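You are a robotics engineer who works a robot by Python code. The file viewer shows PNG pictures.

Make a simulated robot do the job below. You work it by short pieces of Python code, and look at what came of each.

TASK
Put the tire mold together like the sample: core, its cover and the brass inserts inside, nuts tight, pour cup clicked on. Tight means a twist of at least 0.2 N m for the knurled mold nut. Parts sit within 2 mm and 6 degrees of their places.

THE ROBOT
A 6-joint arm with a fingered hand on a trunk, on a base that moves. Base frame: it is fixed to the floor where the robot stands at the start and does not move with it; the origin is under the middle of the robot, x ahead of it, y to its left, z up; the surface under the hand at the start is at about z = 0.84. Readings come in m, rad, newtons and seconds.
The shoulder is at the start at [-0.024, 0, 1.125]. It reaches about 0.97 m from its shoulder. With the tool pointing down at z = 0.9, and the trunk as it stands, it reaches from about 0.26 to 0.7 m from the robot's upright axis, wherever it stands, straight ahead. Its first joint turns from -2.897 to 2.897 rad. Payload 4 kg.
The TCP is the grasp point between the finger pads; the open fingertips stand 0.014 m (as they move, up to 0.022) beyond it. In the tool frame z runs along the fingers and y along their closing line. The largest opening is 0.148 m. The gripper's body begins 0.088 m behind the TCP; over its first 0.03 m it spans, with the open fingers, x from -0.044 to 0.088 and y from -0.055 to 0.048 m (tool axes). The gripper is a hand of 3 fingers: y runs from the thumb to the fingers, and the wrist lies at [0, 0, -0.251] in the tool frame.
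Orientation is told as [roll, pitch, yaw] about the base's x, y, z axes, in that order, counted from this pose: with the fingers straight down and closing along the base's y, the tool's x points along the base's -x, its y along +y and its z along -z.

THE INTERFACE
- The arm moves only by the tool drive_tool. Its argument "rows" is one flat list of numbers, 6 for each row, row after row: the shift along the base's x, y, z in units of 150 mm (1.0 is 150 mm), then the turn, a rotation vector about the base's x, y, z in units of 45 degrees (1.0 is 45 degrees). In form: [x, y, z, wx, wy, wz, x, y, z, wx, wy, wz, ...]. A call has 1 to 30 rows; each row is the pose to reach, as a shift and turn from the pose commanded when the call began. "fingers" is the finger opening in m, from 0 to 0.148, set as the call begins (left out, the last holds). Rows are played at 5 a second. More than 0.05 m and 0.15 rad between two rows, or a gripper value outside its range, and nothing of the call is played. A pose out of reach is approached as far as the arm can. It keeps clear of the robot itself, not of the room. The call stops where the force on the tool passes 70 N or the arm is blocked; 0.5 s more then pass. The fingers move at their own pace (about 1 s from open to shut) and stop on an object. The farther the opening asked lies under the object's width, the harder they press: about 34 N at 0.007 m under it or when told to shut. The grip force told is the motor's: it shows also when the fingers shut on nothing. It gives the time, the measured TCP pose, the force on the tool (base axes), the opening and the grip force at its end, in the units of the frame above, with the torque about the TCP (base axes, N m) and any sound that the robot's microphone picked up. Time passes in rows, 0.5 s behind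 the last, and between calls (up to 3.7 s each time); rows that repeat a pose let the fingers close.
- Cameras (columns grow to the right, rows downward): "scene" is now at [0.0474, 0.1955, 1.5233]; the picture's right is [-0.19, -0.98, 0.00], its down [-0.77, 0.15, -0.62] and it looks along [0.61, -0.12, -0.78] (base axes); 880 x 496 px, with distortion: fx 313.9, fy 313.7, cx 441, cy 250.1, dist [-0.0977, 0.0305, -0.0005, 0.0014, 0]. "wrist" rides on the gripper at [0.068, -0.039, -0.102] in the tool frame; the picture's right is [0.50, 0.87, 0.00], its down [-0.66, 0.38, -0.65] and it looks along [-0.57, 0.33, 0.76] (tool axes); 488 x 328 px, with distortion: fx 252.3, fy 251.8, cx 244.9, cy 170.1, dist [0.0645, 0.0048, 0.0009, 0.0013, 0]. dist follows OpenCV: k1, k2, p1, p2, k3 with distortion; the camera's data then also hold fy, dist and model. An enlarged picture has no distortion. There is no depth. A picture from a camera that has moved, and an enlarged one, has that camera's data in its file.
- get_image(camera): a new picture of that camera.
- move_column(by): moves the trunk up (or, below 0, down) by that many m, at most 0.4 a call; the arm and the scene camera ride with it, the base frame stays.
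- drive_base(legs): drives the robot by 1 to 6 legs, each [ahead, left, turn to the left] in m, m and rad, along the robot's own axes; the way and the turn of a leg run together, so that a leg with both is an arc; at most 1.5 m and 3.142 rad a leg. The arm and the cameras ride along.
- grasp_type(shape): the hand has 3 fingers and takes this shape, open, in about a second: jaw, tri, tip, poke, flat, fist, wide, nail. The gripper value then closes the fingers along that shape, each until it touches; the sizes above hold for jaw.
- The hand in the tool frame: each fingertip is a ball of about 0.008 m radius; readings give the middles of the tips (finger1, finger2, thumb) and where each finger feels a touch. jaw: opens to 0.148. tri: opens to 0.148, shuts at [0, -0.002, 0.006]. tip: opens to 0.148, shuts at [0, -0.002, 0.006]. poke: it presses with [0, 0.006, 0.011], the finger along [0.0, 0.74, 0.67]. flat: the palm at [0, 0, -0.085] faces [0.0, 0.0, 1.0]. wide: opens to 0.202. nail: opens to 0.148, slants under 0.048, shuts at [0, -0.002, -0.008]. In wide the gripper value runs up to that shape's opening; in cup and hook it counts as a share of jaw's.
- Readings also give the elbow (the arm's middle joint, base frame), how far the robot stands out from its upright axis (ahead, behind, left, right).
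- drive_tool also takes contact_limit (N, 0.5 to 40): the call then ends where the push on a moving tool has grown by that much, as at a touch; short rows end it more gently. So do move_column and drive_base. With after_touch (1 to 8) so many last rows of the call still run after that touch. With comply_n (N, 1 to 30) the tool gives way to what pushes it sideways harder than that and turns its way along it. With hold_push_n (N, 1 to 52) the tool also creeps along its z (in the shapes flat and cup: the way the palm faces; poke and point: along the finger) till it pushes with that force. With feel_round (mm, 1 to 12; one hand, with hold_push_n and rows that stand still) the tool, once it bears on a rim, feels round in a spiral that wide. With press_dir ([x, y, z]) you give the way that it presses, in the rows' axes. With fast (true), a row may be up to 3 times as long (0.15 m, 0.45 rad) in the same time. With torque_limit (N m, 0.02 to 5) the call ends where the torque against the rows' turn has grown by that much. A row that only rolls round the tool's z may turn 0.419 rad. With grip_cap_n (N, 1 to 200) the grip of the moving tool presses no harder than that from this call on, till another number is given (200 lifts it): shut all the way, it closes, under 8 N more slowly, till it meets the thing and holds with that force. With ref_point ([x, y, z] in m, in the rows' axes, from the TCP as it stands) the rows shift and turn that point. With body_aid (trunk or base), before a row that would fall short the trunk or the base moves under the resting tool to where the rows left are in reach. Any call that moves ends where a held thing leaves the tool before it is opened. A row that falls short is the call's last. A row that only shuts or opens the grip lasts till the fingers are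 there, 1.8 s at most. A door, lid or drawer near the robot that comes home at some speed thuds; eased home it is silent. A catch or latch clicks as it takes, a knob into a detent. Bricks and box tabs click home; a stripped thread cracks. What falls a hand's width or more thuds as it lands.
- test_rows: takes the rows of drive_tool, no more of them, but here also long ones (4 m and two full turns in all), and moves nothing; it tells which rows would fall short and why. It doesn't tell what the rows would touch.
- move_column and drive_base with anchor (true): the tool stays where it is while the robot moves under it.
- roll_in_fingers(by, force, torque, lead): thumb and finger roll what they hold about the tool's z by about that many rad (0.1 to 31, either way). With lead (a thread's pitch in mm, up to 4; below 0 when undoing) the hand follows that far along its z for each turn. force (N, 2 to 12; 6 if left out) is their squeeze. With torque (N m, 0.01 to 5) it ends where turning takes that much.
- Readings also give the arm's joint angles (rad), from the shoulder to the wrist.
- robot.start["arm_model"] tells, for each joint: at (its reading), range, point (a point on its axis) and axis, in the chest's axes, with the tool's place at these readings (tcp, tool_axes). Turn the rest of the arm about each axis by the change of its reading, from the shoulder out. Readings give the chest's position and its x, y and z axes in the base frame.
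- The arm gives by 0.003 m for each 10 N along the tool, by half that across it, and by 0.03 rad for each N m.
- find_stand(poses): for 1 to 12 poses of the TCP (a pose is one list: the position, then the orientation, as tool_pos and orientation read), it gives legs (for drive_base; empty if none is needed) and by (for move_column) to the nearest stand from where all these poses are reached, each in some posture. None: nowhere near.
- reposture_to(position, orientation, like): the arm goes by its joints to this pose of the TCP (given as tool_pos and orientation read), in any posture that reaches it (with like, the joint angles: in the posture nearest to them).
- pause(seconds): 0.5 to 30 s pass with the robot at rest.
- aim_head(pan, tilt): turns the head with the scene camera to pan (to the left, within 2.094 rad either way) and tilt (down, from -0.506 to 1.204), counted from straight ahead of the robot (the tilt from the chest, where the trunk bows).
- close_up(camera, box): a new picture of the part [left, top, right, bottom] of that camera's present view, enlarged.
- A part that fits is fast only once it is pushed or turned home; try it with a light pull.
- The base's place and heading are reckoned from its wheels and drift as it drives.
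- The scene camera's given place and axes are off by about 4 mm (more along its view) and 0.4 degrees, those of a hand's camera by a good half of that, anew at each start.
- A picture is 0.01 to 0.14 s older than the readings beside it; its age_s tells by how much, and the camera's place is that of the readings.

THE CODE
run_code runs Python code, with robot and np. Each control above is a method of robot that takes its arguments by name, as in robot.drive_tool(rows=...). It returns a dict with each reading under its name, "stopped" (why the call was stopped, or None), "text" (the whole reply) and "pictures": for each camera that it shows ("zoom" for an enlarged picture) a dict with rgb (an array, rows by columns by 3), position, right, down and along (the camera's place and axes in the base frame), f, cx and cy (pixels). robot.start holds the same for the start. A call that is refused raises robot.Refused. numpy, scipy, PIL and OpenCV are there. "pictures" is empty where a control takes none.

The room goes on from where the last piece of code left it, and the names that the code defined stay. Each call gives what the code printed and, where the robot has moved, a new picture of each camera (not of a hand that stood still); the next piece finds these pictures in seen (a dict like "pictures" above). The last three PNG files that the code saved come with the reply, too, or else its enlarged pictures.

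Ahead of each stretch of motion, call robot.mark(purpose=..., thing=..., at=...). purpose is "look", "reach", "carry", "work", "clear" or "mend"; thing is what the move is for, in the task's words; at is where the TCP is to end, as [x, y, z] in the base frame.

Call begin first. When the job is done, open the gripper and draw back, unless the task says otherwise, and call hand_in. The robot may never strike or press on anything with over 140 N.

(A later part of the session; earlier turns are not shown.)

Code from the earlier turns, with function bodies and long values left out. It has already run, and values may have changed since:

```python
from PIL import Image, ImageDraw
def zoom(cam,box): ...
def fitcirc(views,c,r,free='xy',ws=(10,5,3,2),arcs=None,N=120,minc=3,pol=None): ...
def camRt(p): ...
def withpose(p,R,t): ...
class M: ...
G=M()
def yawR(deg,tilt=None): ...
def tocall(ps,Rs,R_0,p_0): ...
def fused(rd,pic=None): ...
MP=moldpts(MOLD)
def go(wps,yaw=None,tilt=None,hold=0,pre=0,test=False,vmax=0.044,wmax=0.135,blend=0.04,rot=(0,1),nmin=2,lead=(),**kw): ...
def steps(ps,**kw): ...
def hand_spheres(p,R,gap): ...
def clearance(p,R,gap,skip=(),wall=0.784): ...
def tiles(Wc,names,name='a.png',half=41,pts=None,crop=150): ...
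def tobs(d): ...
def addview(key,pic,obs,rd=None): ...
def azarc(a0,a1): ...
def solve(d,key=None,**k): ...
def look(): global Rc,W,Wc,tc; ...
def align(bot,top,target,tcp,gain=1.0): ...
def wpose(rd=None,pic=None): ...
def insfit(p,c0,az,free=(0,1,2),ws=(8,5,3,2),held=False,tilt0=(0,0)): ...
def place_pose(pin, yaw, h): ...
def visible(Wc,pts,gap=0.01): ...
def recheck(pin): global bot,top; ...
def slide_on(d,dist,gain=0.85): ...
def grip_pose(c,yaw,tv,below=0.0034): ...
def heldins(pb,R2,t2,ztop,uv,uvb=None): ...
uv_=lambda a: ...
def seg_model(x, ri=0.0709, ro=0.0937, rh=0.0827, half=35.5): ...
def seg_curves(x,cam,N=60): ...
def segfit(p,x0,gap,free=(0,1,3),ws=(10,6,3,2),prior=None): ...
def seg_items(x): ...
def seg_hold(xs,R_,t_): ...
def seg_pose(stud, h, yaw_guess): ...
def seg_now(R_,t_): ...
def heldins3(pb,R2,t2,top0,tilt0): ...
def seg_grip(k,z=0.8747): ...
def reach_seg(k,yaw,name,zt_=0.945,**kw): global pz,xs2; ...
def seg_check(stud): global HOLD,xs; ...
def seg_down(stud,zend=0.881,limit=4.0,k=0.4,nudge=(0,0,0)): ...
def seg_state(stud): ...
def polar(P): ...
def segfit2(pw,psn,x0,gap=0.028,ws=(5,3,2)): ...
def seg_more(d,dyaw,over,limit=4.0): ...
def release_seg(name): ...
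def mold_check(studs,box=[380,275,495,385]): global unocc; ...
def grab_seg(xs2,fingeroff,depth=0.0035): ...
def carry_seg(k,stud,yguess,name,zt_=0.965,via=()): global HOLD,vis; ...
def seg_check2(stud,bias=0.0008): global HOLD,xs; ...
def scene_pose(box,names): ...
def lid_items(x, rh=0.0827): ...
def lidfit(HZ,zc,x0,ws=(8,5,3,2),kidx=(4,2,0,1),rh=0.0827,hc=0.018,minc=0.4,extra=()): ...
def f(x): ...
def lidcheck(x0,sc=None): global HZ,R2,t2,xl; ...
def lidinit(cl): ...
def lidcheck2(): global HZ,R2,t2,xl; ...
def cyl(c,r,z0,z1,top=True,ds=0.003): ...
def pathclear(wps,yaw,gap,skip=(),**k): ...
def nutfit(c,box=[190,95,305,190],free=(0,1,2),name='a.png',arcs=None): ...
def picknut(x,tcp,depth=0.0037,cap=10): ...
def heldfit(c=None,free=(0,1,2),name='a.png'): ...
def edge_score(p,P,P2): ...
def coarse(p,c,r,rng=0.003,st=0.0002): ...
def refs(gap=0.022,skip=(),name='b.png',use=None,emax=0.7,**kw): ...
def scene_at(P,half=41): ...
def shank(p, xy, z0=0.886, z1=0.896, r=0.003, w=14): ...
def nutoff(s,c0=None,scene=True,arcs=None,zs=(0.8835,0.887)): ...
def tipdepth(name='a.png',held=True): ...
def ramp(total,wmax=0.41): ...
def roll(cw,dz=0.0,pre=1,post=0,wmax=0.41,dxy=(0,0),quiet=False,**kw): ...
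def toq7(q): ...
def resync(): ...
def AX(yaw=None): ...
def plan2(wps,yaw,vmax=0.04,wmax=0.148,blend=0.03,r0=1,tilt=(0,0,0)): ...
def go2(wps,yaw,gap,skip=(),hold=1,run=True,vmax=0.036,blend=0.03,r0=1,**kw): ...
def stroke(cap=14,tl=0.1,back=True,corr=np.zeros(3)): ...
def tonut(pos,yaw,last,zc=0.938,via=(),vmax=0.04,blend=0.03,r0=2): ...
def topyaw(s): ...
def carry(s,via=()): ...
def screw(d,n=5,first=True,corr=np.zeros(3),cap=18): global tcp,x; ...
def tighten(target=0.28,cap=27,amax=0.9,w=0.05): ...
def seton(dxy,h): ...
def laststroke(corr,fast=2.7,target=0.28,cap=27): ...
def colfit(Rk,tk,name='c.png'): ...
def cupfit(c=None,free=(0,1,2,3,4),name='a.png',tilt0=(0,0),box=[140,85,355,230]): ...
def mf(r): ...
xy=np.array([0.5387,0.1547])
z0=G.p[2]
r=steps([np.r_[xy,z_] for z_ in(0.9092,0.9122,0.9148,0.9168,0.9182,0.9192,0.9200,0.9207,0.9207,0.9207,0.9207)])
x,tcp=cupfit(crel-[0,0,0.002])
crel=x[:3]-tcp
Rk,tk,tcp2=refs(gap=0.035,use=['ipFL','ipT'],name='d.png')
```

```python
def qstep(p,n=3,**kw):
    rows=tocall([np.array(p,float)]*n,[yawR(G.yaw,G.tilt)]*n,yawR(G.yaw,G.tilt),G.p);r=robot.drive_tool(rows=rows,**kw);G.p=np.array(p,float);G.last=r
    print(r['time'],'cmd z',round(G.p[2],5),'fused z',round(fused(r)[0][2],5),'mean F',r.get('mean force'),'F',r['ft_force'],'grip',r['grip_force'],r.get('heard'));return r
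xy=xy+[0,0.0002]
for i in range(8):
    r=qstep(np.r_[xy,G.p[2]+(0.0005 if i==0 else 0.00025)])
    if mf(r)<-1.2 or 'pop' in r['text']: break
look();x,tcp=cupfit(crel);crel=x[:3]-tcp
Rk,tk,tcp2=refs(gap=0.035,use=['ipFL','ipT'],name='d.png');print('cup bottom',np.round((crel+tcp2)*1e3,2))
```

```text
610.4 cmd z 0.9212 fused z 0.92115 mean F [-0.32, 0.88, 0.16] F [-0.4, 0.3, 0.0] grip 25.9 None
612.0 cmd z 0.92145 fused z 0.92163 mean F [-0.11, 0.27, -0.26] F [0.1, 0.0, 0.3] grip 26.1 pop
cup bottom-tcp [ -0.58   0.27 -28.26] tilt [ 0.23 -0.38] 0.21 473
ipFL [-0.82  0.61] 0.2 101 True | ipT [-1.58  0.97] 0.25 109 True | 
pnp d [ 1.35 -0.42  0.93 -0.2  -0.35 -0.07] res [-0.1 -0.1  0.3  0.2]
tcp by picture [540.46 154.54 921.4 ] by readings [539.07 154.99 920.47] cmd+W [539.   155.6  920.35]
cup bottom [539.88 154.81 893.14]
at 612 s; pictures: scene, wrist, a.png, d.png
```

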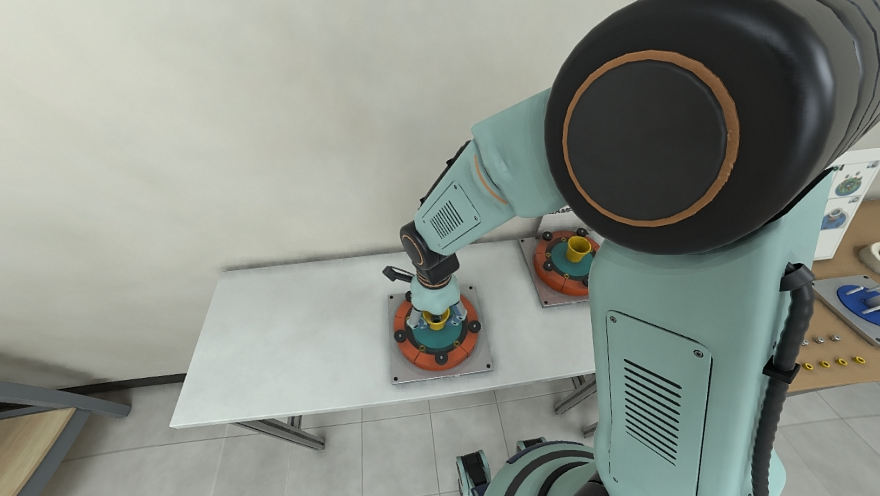

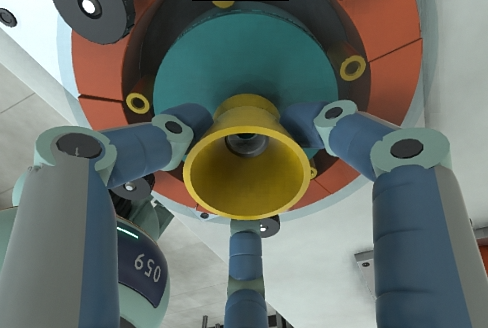

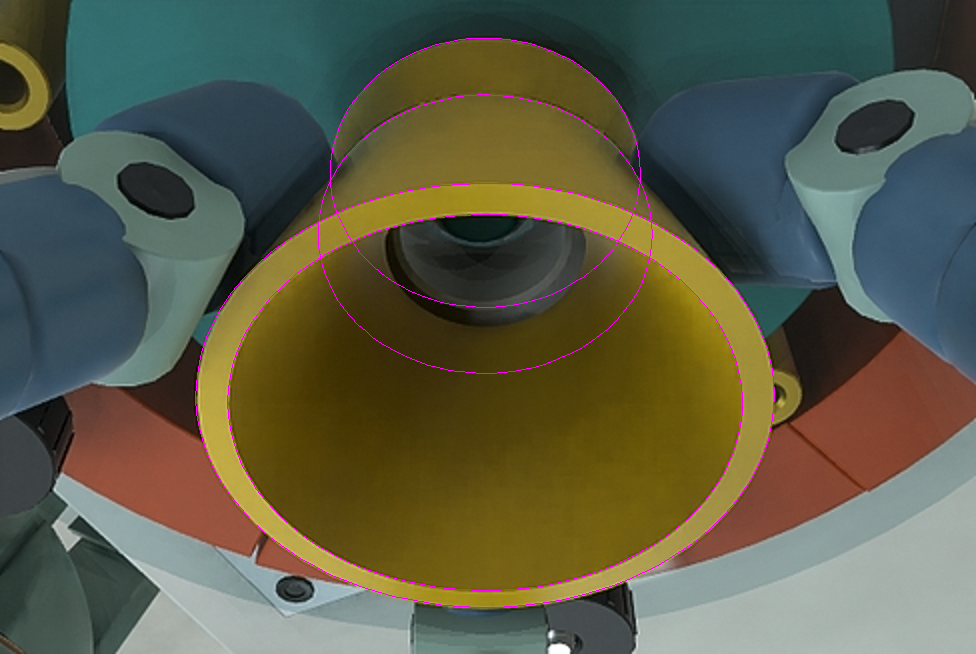

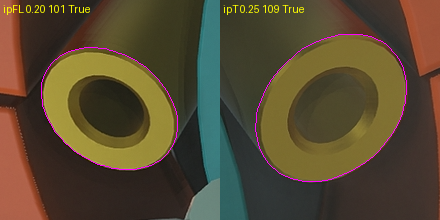

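```python
robot.mark(purpose='mend',thing='pour cup',at=[0.5387,0.1546,0.921])
xy=np.array([0.5386,0.1546])
r=steps([np.r_[xy,z_] for z_ in(0.924,0.928,0.9315,0.9335,0.9335)],fingers=0.0,grip_cap_n=7)
look();x,tcp=cupfit(crel);crel=x[:3]-tcp
Rk,tk,tcp2=refs(gap=0.035,use=['ipFL','ipT'],name='d.png');cb=crel+tcp2;print('cup bottom',np.round(cb*1e3,2))
dxy=np.clip(np.array([0.53935,0.1547])-cb[:2],-0.0015,0.0015);xy=xy+0.9*dxy
zc=fused(r)[0][2]-(cb[2]-0.8926)-0.0009;print(dxy,zc)
zs=np.r_[np.linspace(G.p[2]-0.0005,G.p[2]-0.005,5),np.linspace(G.p[2]-0.007,zc+0.001,4),zc,zc]
r=steps([np.r_[xy,z_] for z_ in zs],contact_limit=3)
look();x,tcp=cupfit(crel);crel=x[:3]-tcp
Rk,tk,tcp2=refs(gap=0.035,use=['ipFL','ipT'],name='d.png');print('cup bottom',np.round((crel+tcp2)*1e3,2))
```

```text
t 613.4 pos [0.5387, 0.1543, 0.9336] ori [0.0, 0.0, -2.619] F [0.5, 0.8, -0.9] T [0.01, 0.01, 0.0] gap 0.0397 grip 7.0 stop None
    fingertips: [[0.0217, 0.0122, 0.0054], [-0.0223, 0.0128, 0.0049], [0.0003, -0.0274, 0.0053]] | touch: [[0.0187, 0.0105, 0.0039], [-0.0203, 0.011, 0.0036], [-0.0002, -0.0236, 0.0039]] | joint angles: [-0.41, 0.278, 0.0, 2.173, -0.099, 0.572, 1.538] | joints allow a turn about the tool's z of: [1.396, -4.538]
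    cmd [0.5386 0.1546 0.9335] -150 fused-cmd mm [-0.2 -0.1  0. ]
cup bottom-tcp [ -0.99   0.77 -28.57] tilt [0.15 0.11] 0.19 464
ipFL [-1.11  0.71] 0.2 97 True | ipT [-1.57  1.  ] 0.25 110 True | 
pnp d [ 1.39 -0.61  0.64 -0.25 -0.45 -0.2 ] res [-0.1 -0.3  0.3  0.3]
tcp by picture [540.4  154.39 933.11] by readings [538.98 155.02 932.47] cmd+W [538.9 155.3 932.4]
cup bottom [539.41 155.16 904.54]
[-0.0001 -0.0005] 0.9206745070186984
t 615.7 pos [0.5384, 0.1534, 0.9208] ori [0.0, 0.0, -2.619] F [0.4, 0.6, 0.4] T [0.01, -0.01, 0.01] gap 0.0383 grip 7.3 stop None
    fingertips: [[0.0215, 0.0117, 0.0048], [-0.0222, 0.0123, 0.0052], [-0.0003, -0.0255, 0.0049]] | touch: [[0.0193, 0.0105, 0.0034], [-0.0203, 0.0106, 0.0044], [0.0003, -0.0234, 0.0036]] | joint angles: [-0.407, 0.305, 0.0, 2.182, -0.105, 0.536, 1.541] | joints allow a turn about the tool's z of: [1.396, -4.538]
    cmd [0.5385 0.1542 0.9207] -150 fused-cmd mm [-0.7 -0.5  0.1]
cup bottom-tcp [ -0.67   1.51 -28.2 ] tilt [ 0.98 -0.83] 0.21 476
ipFL [-0.91  0.6 ] 0.24 104 True | ipT [-1.8   1.15] 0.28 108 True | 
pnp d [ 1.53 -0.44  1.14 -0.29 -0.56 -0.53] res [-0.2 -0.5  0.4  0.5]
tcp by picture [539.56 153.5  920.7 ] by readings [538.02 153.95 919.56] cmd+W [538.85 154.88 919.57]
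cup bottom [538.89 155.01 892.5 ]
at 616 s; pictures: scene, wrist, a.png, d.png
```

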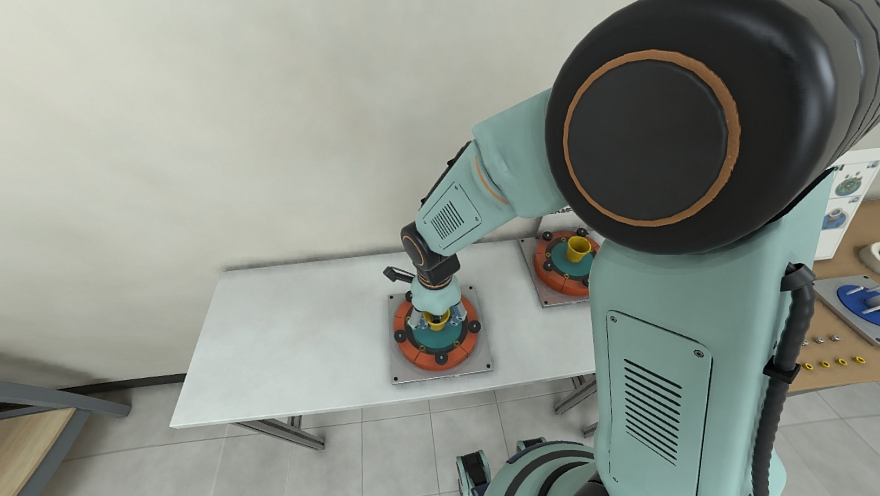

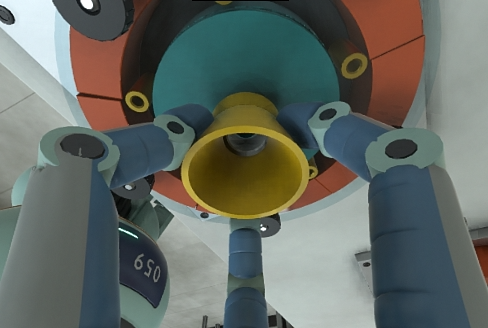

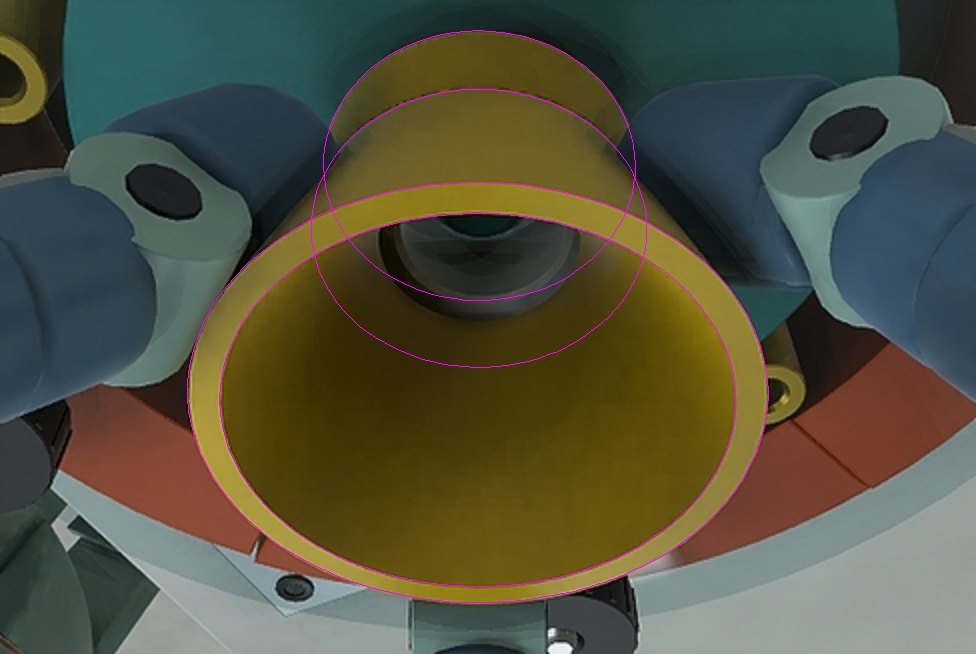

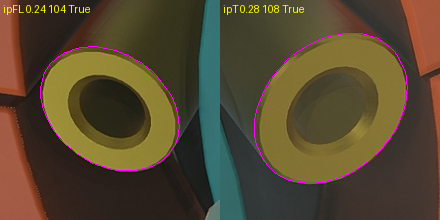

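```python
robot.mark(purpose='work',thing='pour cup',at=[0.5387,0.1549,0.920])
xy=np.array([0.5387,0.1549])
r=steps([np.r_[xy,0.9222],np.r_[xy,0.9235]],fingers=0.051)
r=steps([G.p]*2,fingers=0.0,grip_cap_n=25)
z0=G.p[2]
r=steps([np.r_[xy,z0-0.0014*i] for i in range(1,12)]+[np.r_[xy,z0-0.0154]]*3,contact_limit=40)
F=mf(r);zn=G.p[2]+F/2380;print('F',F,'neutral',zn,r.get('heard'))
look();x,tcp=cupfit(np.array([-0.001,0,-0.0265]));crel=x[:3]-tcp
Rk,tk,tcp2=refs(gap=0.035,use=['ipFL','ipT'],name='d.png');print('cup bottom',np.round((crel+tcp2)*1e3,2))
if r.get('heard') and 'snap' in str(r['heard']) and not r['stopped']:
    zp=G.p[2];zt=zn+0.0008
    r=steps([np.r_[xy,zp+(zt-zp)*f] for f in(0.2,0.43,0.62,0.77,0.88,0.95,1,1,1,1)]);print('F',mf(r),r.get('heard'))
    look();x,tcp=cupfit(crel-[0,0,0.002]);crel=x[:3]-tcp
    Rk,tk,tcp2=refs(gap=0.035,use=['ipFL','ipT'],name='d.png');print('cup bottom',np.round((crel+tcp2)*1e3,2))
```

```text
t 616.6 pos [0.5386, 0.1539, 0.9251] ori [0.0, 0.0, -2.619] F [0.3, 0.1, -0.1] T [-0.03, -0.01, 0.03] gap 0.0515 grip 0.0 stop None
    fingertips: [[0.0279, 0.0152, 0.0052], [-0.0281, 0.016, 0.0061], [0.0004, -0.0332, 0.0055]] | joint angles: [-0.41, 0.298, 0.0, 2.178, -0.103, 0.546, 1.541] | joints allow a turn about the tool's z of: [1.396, -4.538]
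    cmd [0.5387 0.1549 0.9235] -150 fused-cmd mm [-0.5 -0.3  1.2]
t 617.6 pos [0.5385, 0.1538, 0.9249] ori [0.0, 0.0, -2.619] F [-0.9, -0.1, -0.5] T [0.02, 0.03, 0.02] gap 0.0435 grip 24.8 stop None
    mean force: [0.36, -0.33, 0.11] | fingertips: [[0.0231, 0.0135, 0.0052], [-0.0236, 0.0142, 0.0045], [-0.0007, -0.0277, 0.0056]] | touch: [[0.019, 0.0109, 0.004], [-0.0205, 0.0107, 0.0039], [0.0003, -0.023, 0.0038]] | joint angles: [-0.41, 0.298, 0.0, 2.178, -0.103, 0.546, 1.541] | joints allow a turn about the tool's z of: [1.396, -4.538]
    cmd [0.5387 0.1549 0.9235] -150 fused-cmd mm [-0.6 -0.4  1.1]
t 620.6 pos [0.5394, 0.1544, 0.9191] ori [0.001, 0.004, -2.621] F [-1.7, -1.5, 29.4] T [0.0, 0.07, 0.01] gap 0.0448 grip 25.5 stop None
    mean force: [-1.23, -1.42, 30.15] | fingertips: [[0.0226, 0.0144, 0.0044], [-0.025, 0.0146, 0.0043], [0.0001, -0.0265, 0.0048]] | touch: [[0.0188, 0.0108, 0.003], [-0.0204, 0.0113, 0.0023], [-0.0002, -0.0217, 0.0027]] | joint angles: [-0.408, 0.314, 0.0, 2.178, -0.105, 0.525, 1.541] | joints allow a turn about the tool's z of: [1.396, -4.538] | heard: snap
    cmd [0.5387 0.1549 0.9081] -150 fused-cmd mm [ 0.7 -0.2 10.6]
F 30.15 neutral 0.9207680672268908 snap
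cup bottom-tcp [ -0.75   0.47 -26.83] tilt [ 0.33 -0.3 ] 0.2 475
ipFL [-0.65  0.71] 0.17 96 True | ipT [-0.84  0.78] 0.31 111 True | 
pnp d [ 0.76 -0.63  0.23 -0.16 -0.18  0.08] res [0.  0.  0.1 0. ]
tcp by picture [540.08 154.39 918.02] by readings [539.3  155.04 917.79] cmd+W [539.  155.6 907. ]
cup bottom [539.34 154.85 891.19]
t 623.2 pos [0.539, 0.1541, 0.9215] ori [0.0, -0.002, -2.619] F [0.7, 0.0, 0.4] T [0.01, -0.03, 0.0] gap 0.044 grip 24.9 stop None
    mean force: [0.26, -0.33, -0.13] | fingertips: [[0.023, 0.0138, 0.005], [-0.0236, 0.0149, 0.0051], [0.0001, -0.0265, 0.0048]] | touch: [[0.0193, 0.0097, 0.0041], [-0.0201, 0.0126, 0.0036], [-0.0002, -0.0226, 0.0043]] | joint angles: [-0.408, 0.305, 0.0, 2.18, -0.105, 0.538, 1.541] | joints allow a turn about the tool's z of: [1.396, -4.538]
    cmd [0.5387 0.1549 0.9216] -150 fused-cmd mm [ 0.1 -1.1 -0.6]
F -0.13 None
cup bottom-tcp [ -0.75   0.64 -28.91] tilt [ 0.36 -0.18] 0.2 475
ipFL [-0.99  0.47] 0.23 99 True | ipT [-1.35  0.83] 0.25 108 True | 
pnp d [ 1.21 -0.44  0.53 -0.25 -0.54 -0.59] res [-0.1 -0.6  0.3  0.5]
tcp by picture [540.08 154.16 920.1 ] by readings [538.86 154.6  919.58] cmd+W [539.   155.6  920.47]
cup bottom [539.33 154.8  891.19]
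at 623 s; pictures: scene, wrist, a.png, d.png
```

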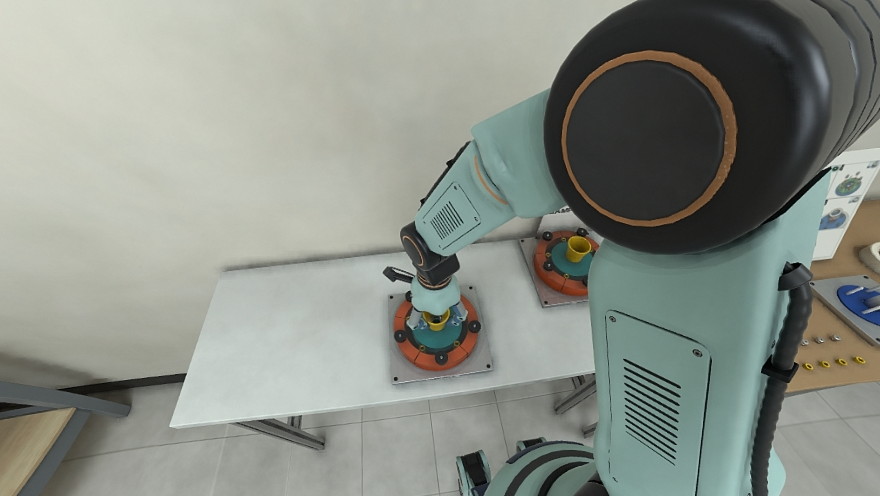

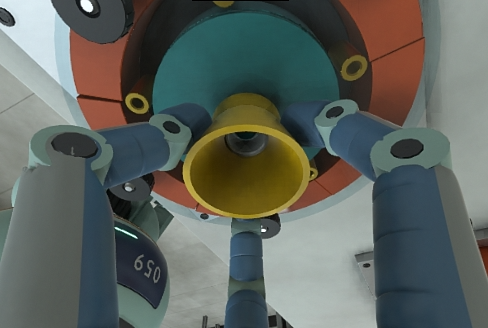

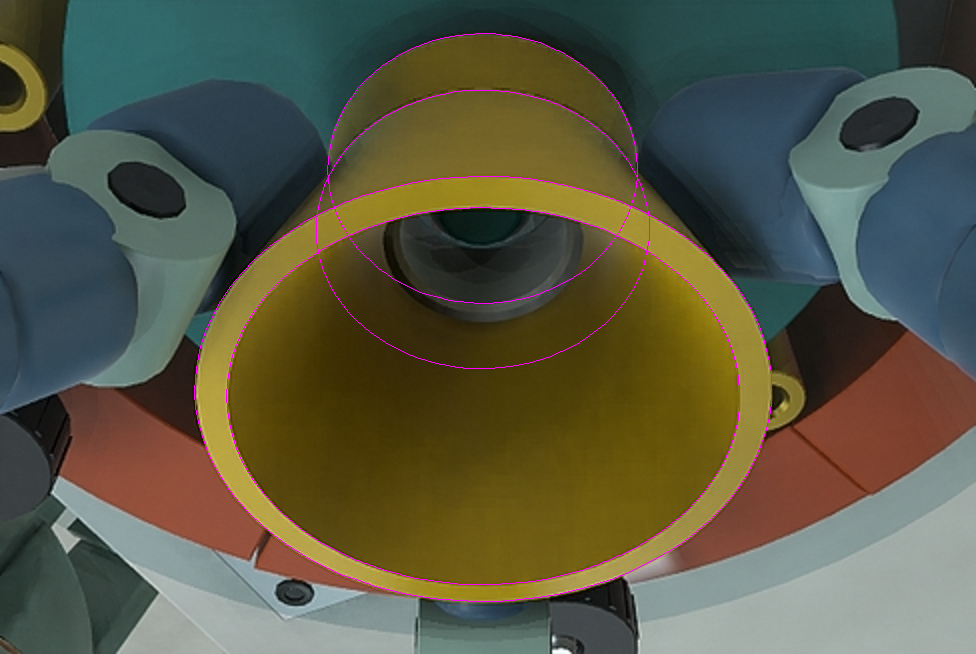

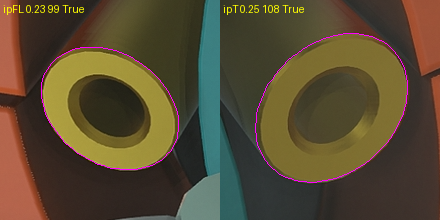

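```python
robot.mark(purpose='clear',thing='pour cup',at=[0.5387,0.1549,0.99])
r=steps([G.p]*2,fingers=0.074);print(r.get('heard'))
look();x,tcp=cupfit(crel-[0,0,0.0008]);crel=x[:3]-tcp
Rk,tk,tcp2=refs(gap=0.07,use=['ipFL','ipT','ipL'],name='d.png');print('cup bottom',np.round((crel+tcp2)*1e3,2))
```

```text
t 625.0 pos [0.5379, 0.1545, 0.924] ori [0.0, 0.0, -2.619] F [0.2, 0.1, -0.2] T [-0.02, 0.04, -0.01] gap 0.0741 grip 0.0 stop None
    mean force: [-0.21, -0.12, -1.39] | fingertips: [[0.0393, 0.023, 0.0059], [-0.0392, 0.0223, 0.0063], [0.0002, -0.0449, 0.0062]] | joint angles: [-0.408, 0.302, 0.0, 2.178, -0.103, 0.541, 1.541] | joints allow a turn about the tool's z of: [1.396, -4.538]
    cmd [0.5387 0.1549 0.9216] -150 fused-cmd mm [-0.2 -0.7  1.6]
None
cup bottom-tcp [ -0.68   0.66 -30.91] tilt [ 0.38 -0.32] 0.2 476
ipFL [2.35 1.88] 0.62 36 False | ipT [-1.45  0.33] 0.38 105 True | ipL [-1.29  0.46] 0.25 29 False | 
pnp d [ 1.33 -0.15  0.31 -0.07 -0.3   0.14] res [ 0.2 -0. ]
tcp by picture [540.02 154.26 922.27] by readings [538.65 154.43 921.96] cmd+W [539.   155.6  920.47]
cup bottom [539.34 154.92 891.36]
at 625 s; pictures: scene, wrist, a.png, d.png
```

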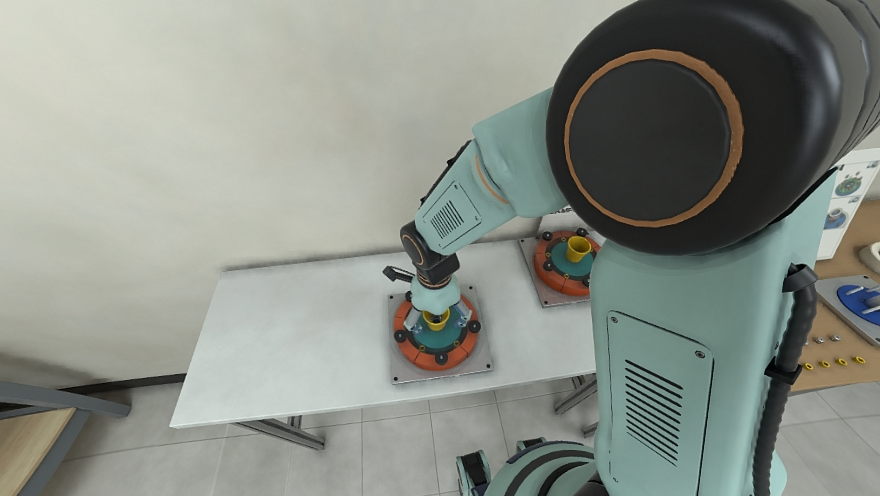

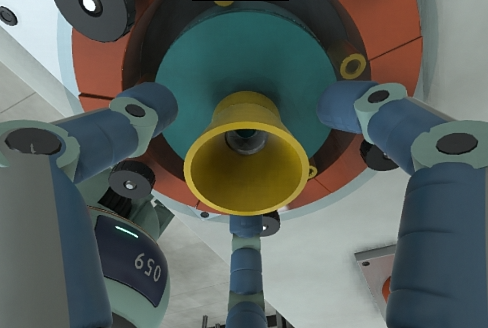

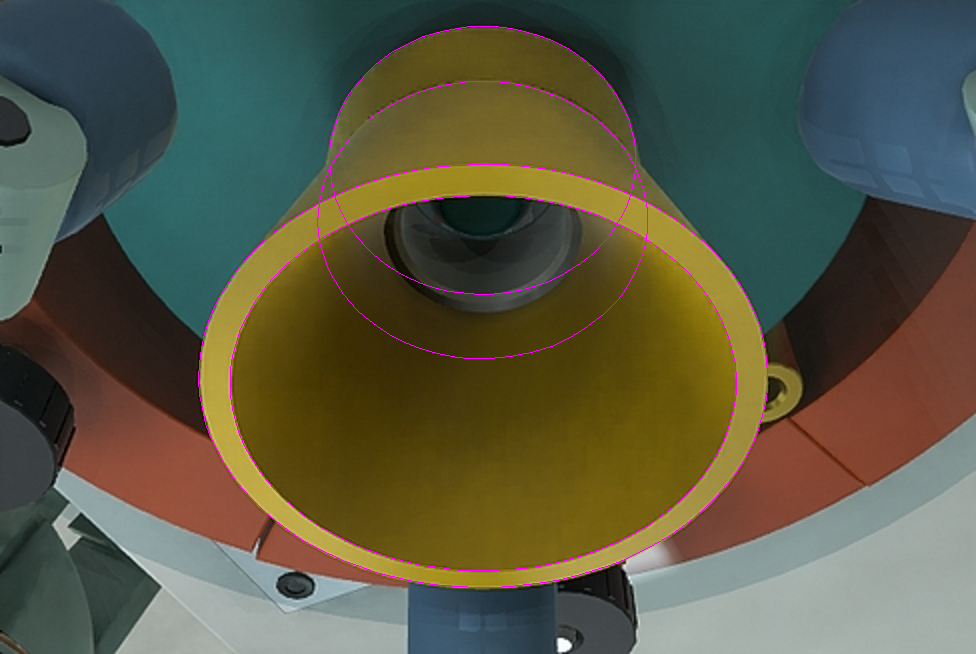

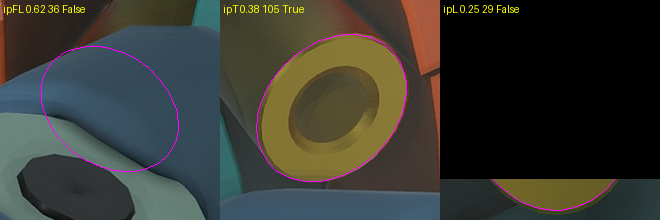

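```python
p0=G.p.copy();tg=np.array([0.53,-0.03,1.02])
robot.mark(purpose='clear',thing='tire mold',at=[float(v) for v in tg])
r=go([p0+[0,0,0.085],tg],vmax=0.034,blend=0.03,hold=1);print(r.get('heard'))
spF=scene_pose([380,275,495,385],['sBL','sBR','sTR','sTL'])
spG=withpose(zoom('scene',[390,285,490,372]),*camRt(spF))
Image.fromarray(spG['rgb']).resize((1760,992),Image.BICUBIC).save('a.png')
xs=fitcirc(spG,[0.5389,0.1543,0.935],0.0279,'yzr',ws=(8,5,3,2));print('cup top',xs)
for k in('stTL','stL','stF','stR','stTR'):
    a=fitcirc(spG,MP[k],0.002,'xy',ws=(3,2));print(k,np.round((a[0][:2]-MP[k][:2])*1e3,2),round(a[1],2),a[2])
for k in [k for k in MP if k.startswith('ip')]:
    a=fitcirc(spG,MP[k],0.0063,'xy',ws=(3,2));print(k,np.round((a[0][:2]-MP[k[1:]][:2])*1e3,2),round(a[1],2),a[2])
cv=fitcirc(spG,[0.5388,0.1543,0.8806],0.0515,'xyr',ws=(10,5,3,2),arcs=[[(60,300)]]);print('cover',cv)
sp2=withpose(zoom('scene',[500,195,660,320]),*camRt(spF));Image.fromarray(sp2['rgb']).save('b.png')
```

```text
t 627.8 pos [0.5305, -0.03, 1.0212] ori [0.0, 0.0, -2.619] F [-0.2, -0.3, 0.3] T [-0.01, -0.01, 0.03] gap 0.0741 grip 0.0 stop None
    fingertips: [[0.0393, 0.023, 0.0059], [-0.0392, 0.0223, 0.0063], [0.0002, -0.0449, 0.0062]] | joint angles: [0.087, 0.009, 0.0, 2.222, 0.016, 0.78, 0.949] | joints allow a turn about the tool's z of: [1.92, -3.84]
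    cmd [ 0.53 -0.03  1.02] -150 n 12 fused-cmd mm [-0.1 -0.1  0.4]
None
pnp d [-0.13 -0.04  0.12 -0.    0.01 -0.01] res [-0.2 -0.   0.3  0.2  0.1  0.1 -0.2 -0.4]
cup top (array([0.5389, 0.1541, 0.9351, 0.0279]), 0.08037819406062804, 120)
stTL [0.44 0.26] 0.08 107
stL [0.14 0.38] 0.13 113
stF [0.07 0.19] 0.1 120
stR [ 0.31 -0.12] 0.09 112
stTR [ 0.63 -0.09] 0.13 110
ipL [ 0.01 -0.04] 0.21 120
ipFL [-0.03 -0.23] 0.15 120
ipR [ 0.35 -0.43] 0.19 116
ipT [0.  0.4] 0.18 110
ipFR [-0.38  0.07] 0.18 116
cover (array([0.5383, 0.1532, 0.8806, 0.0549]), 0.10616426129958051, 80)
at 628 s; pictures: scene, wrist, a.png, b.png
```

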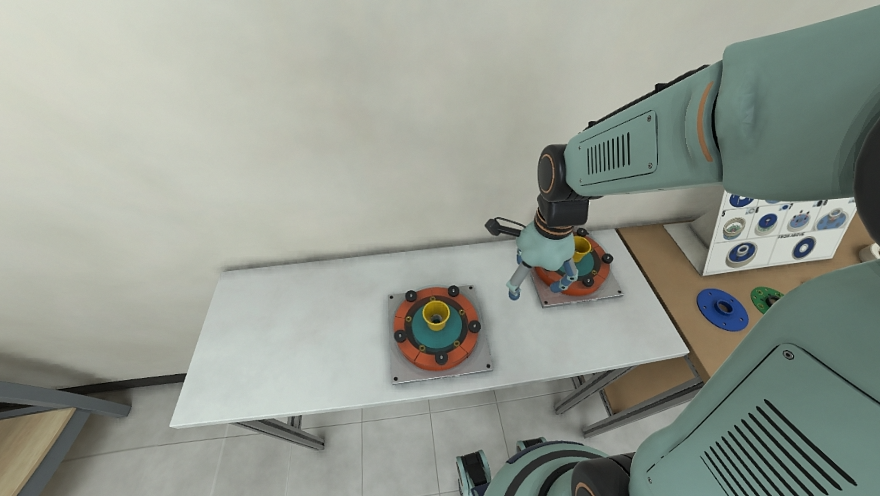

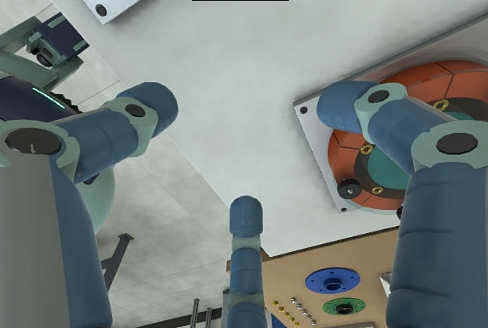

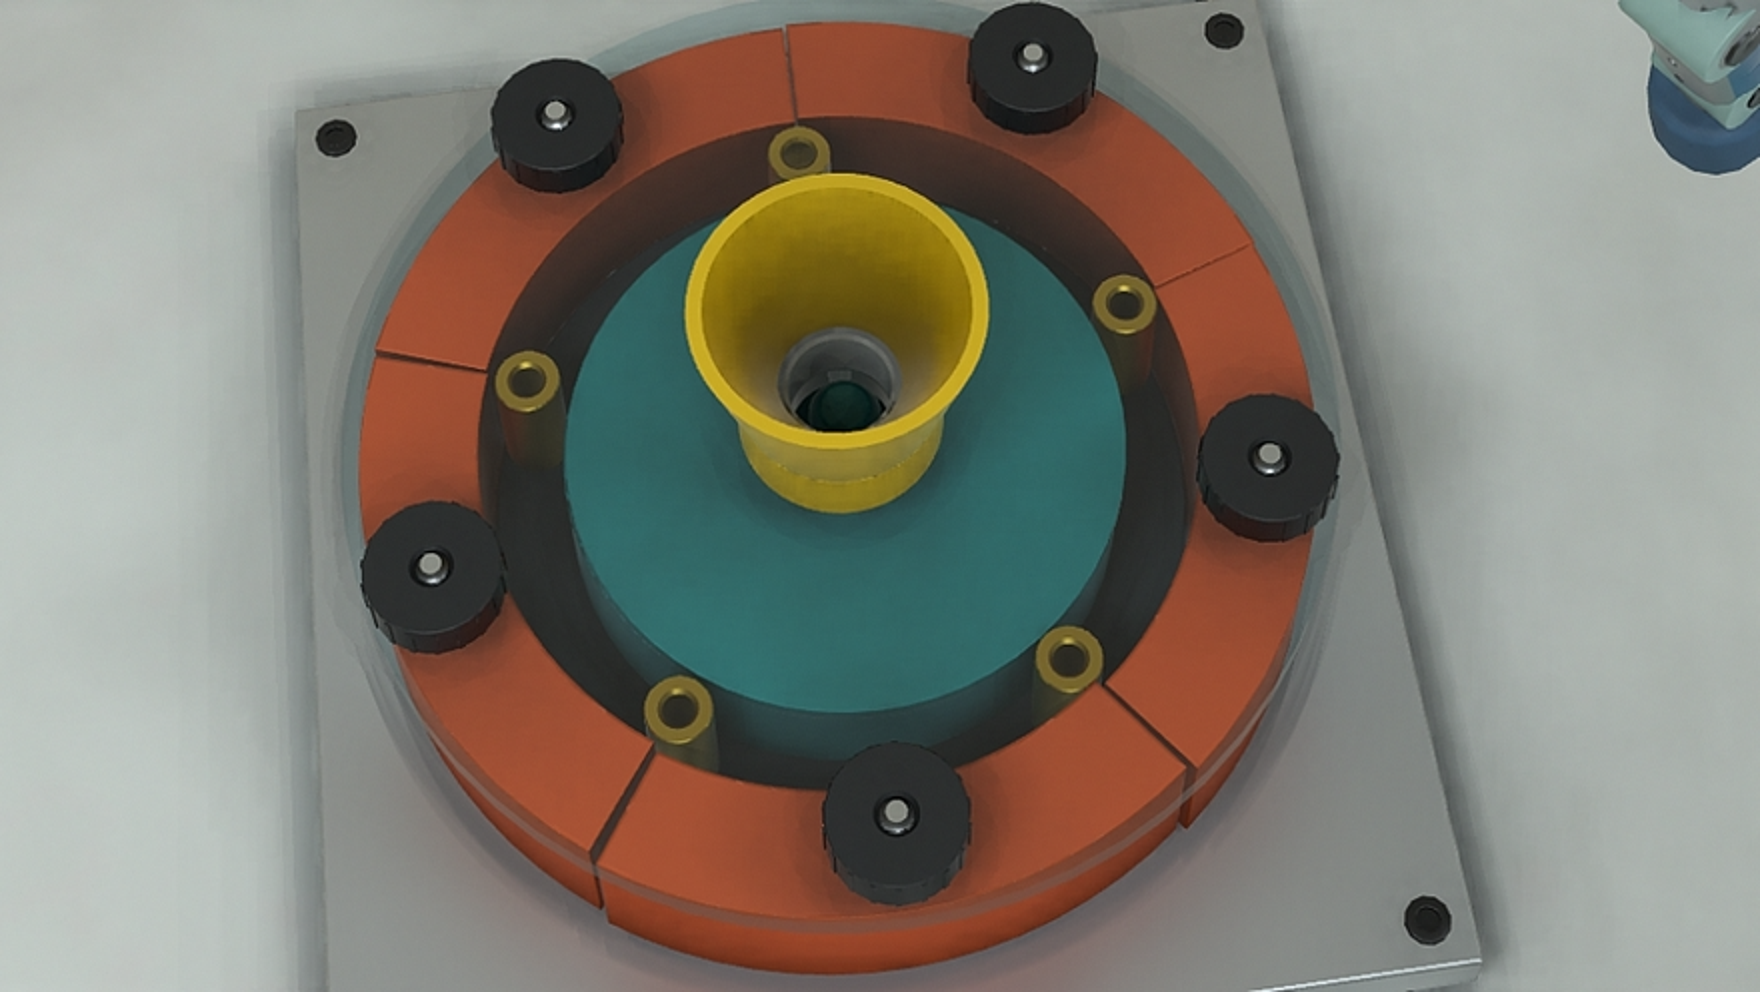

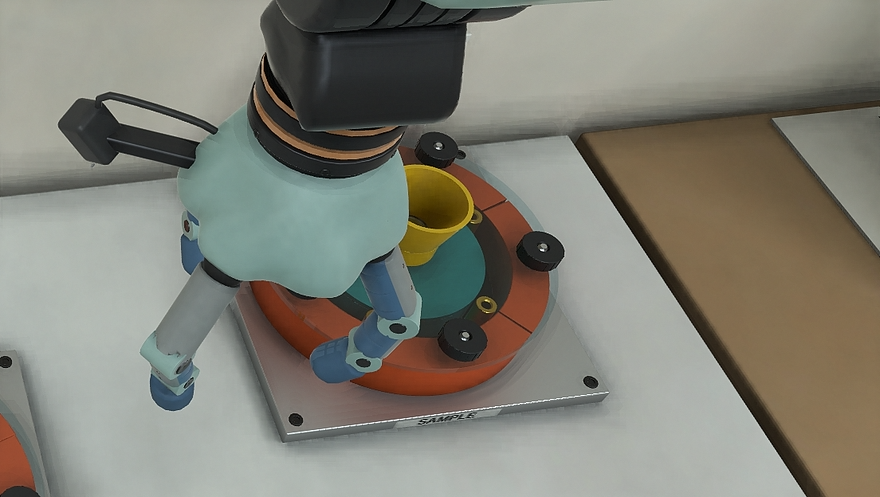

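Request:
hand_in()

```text
Handed in.
```

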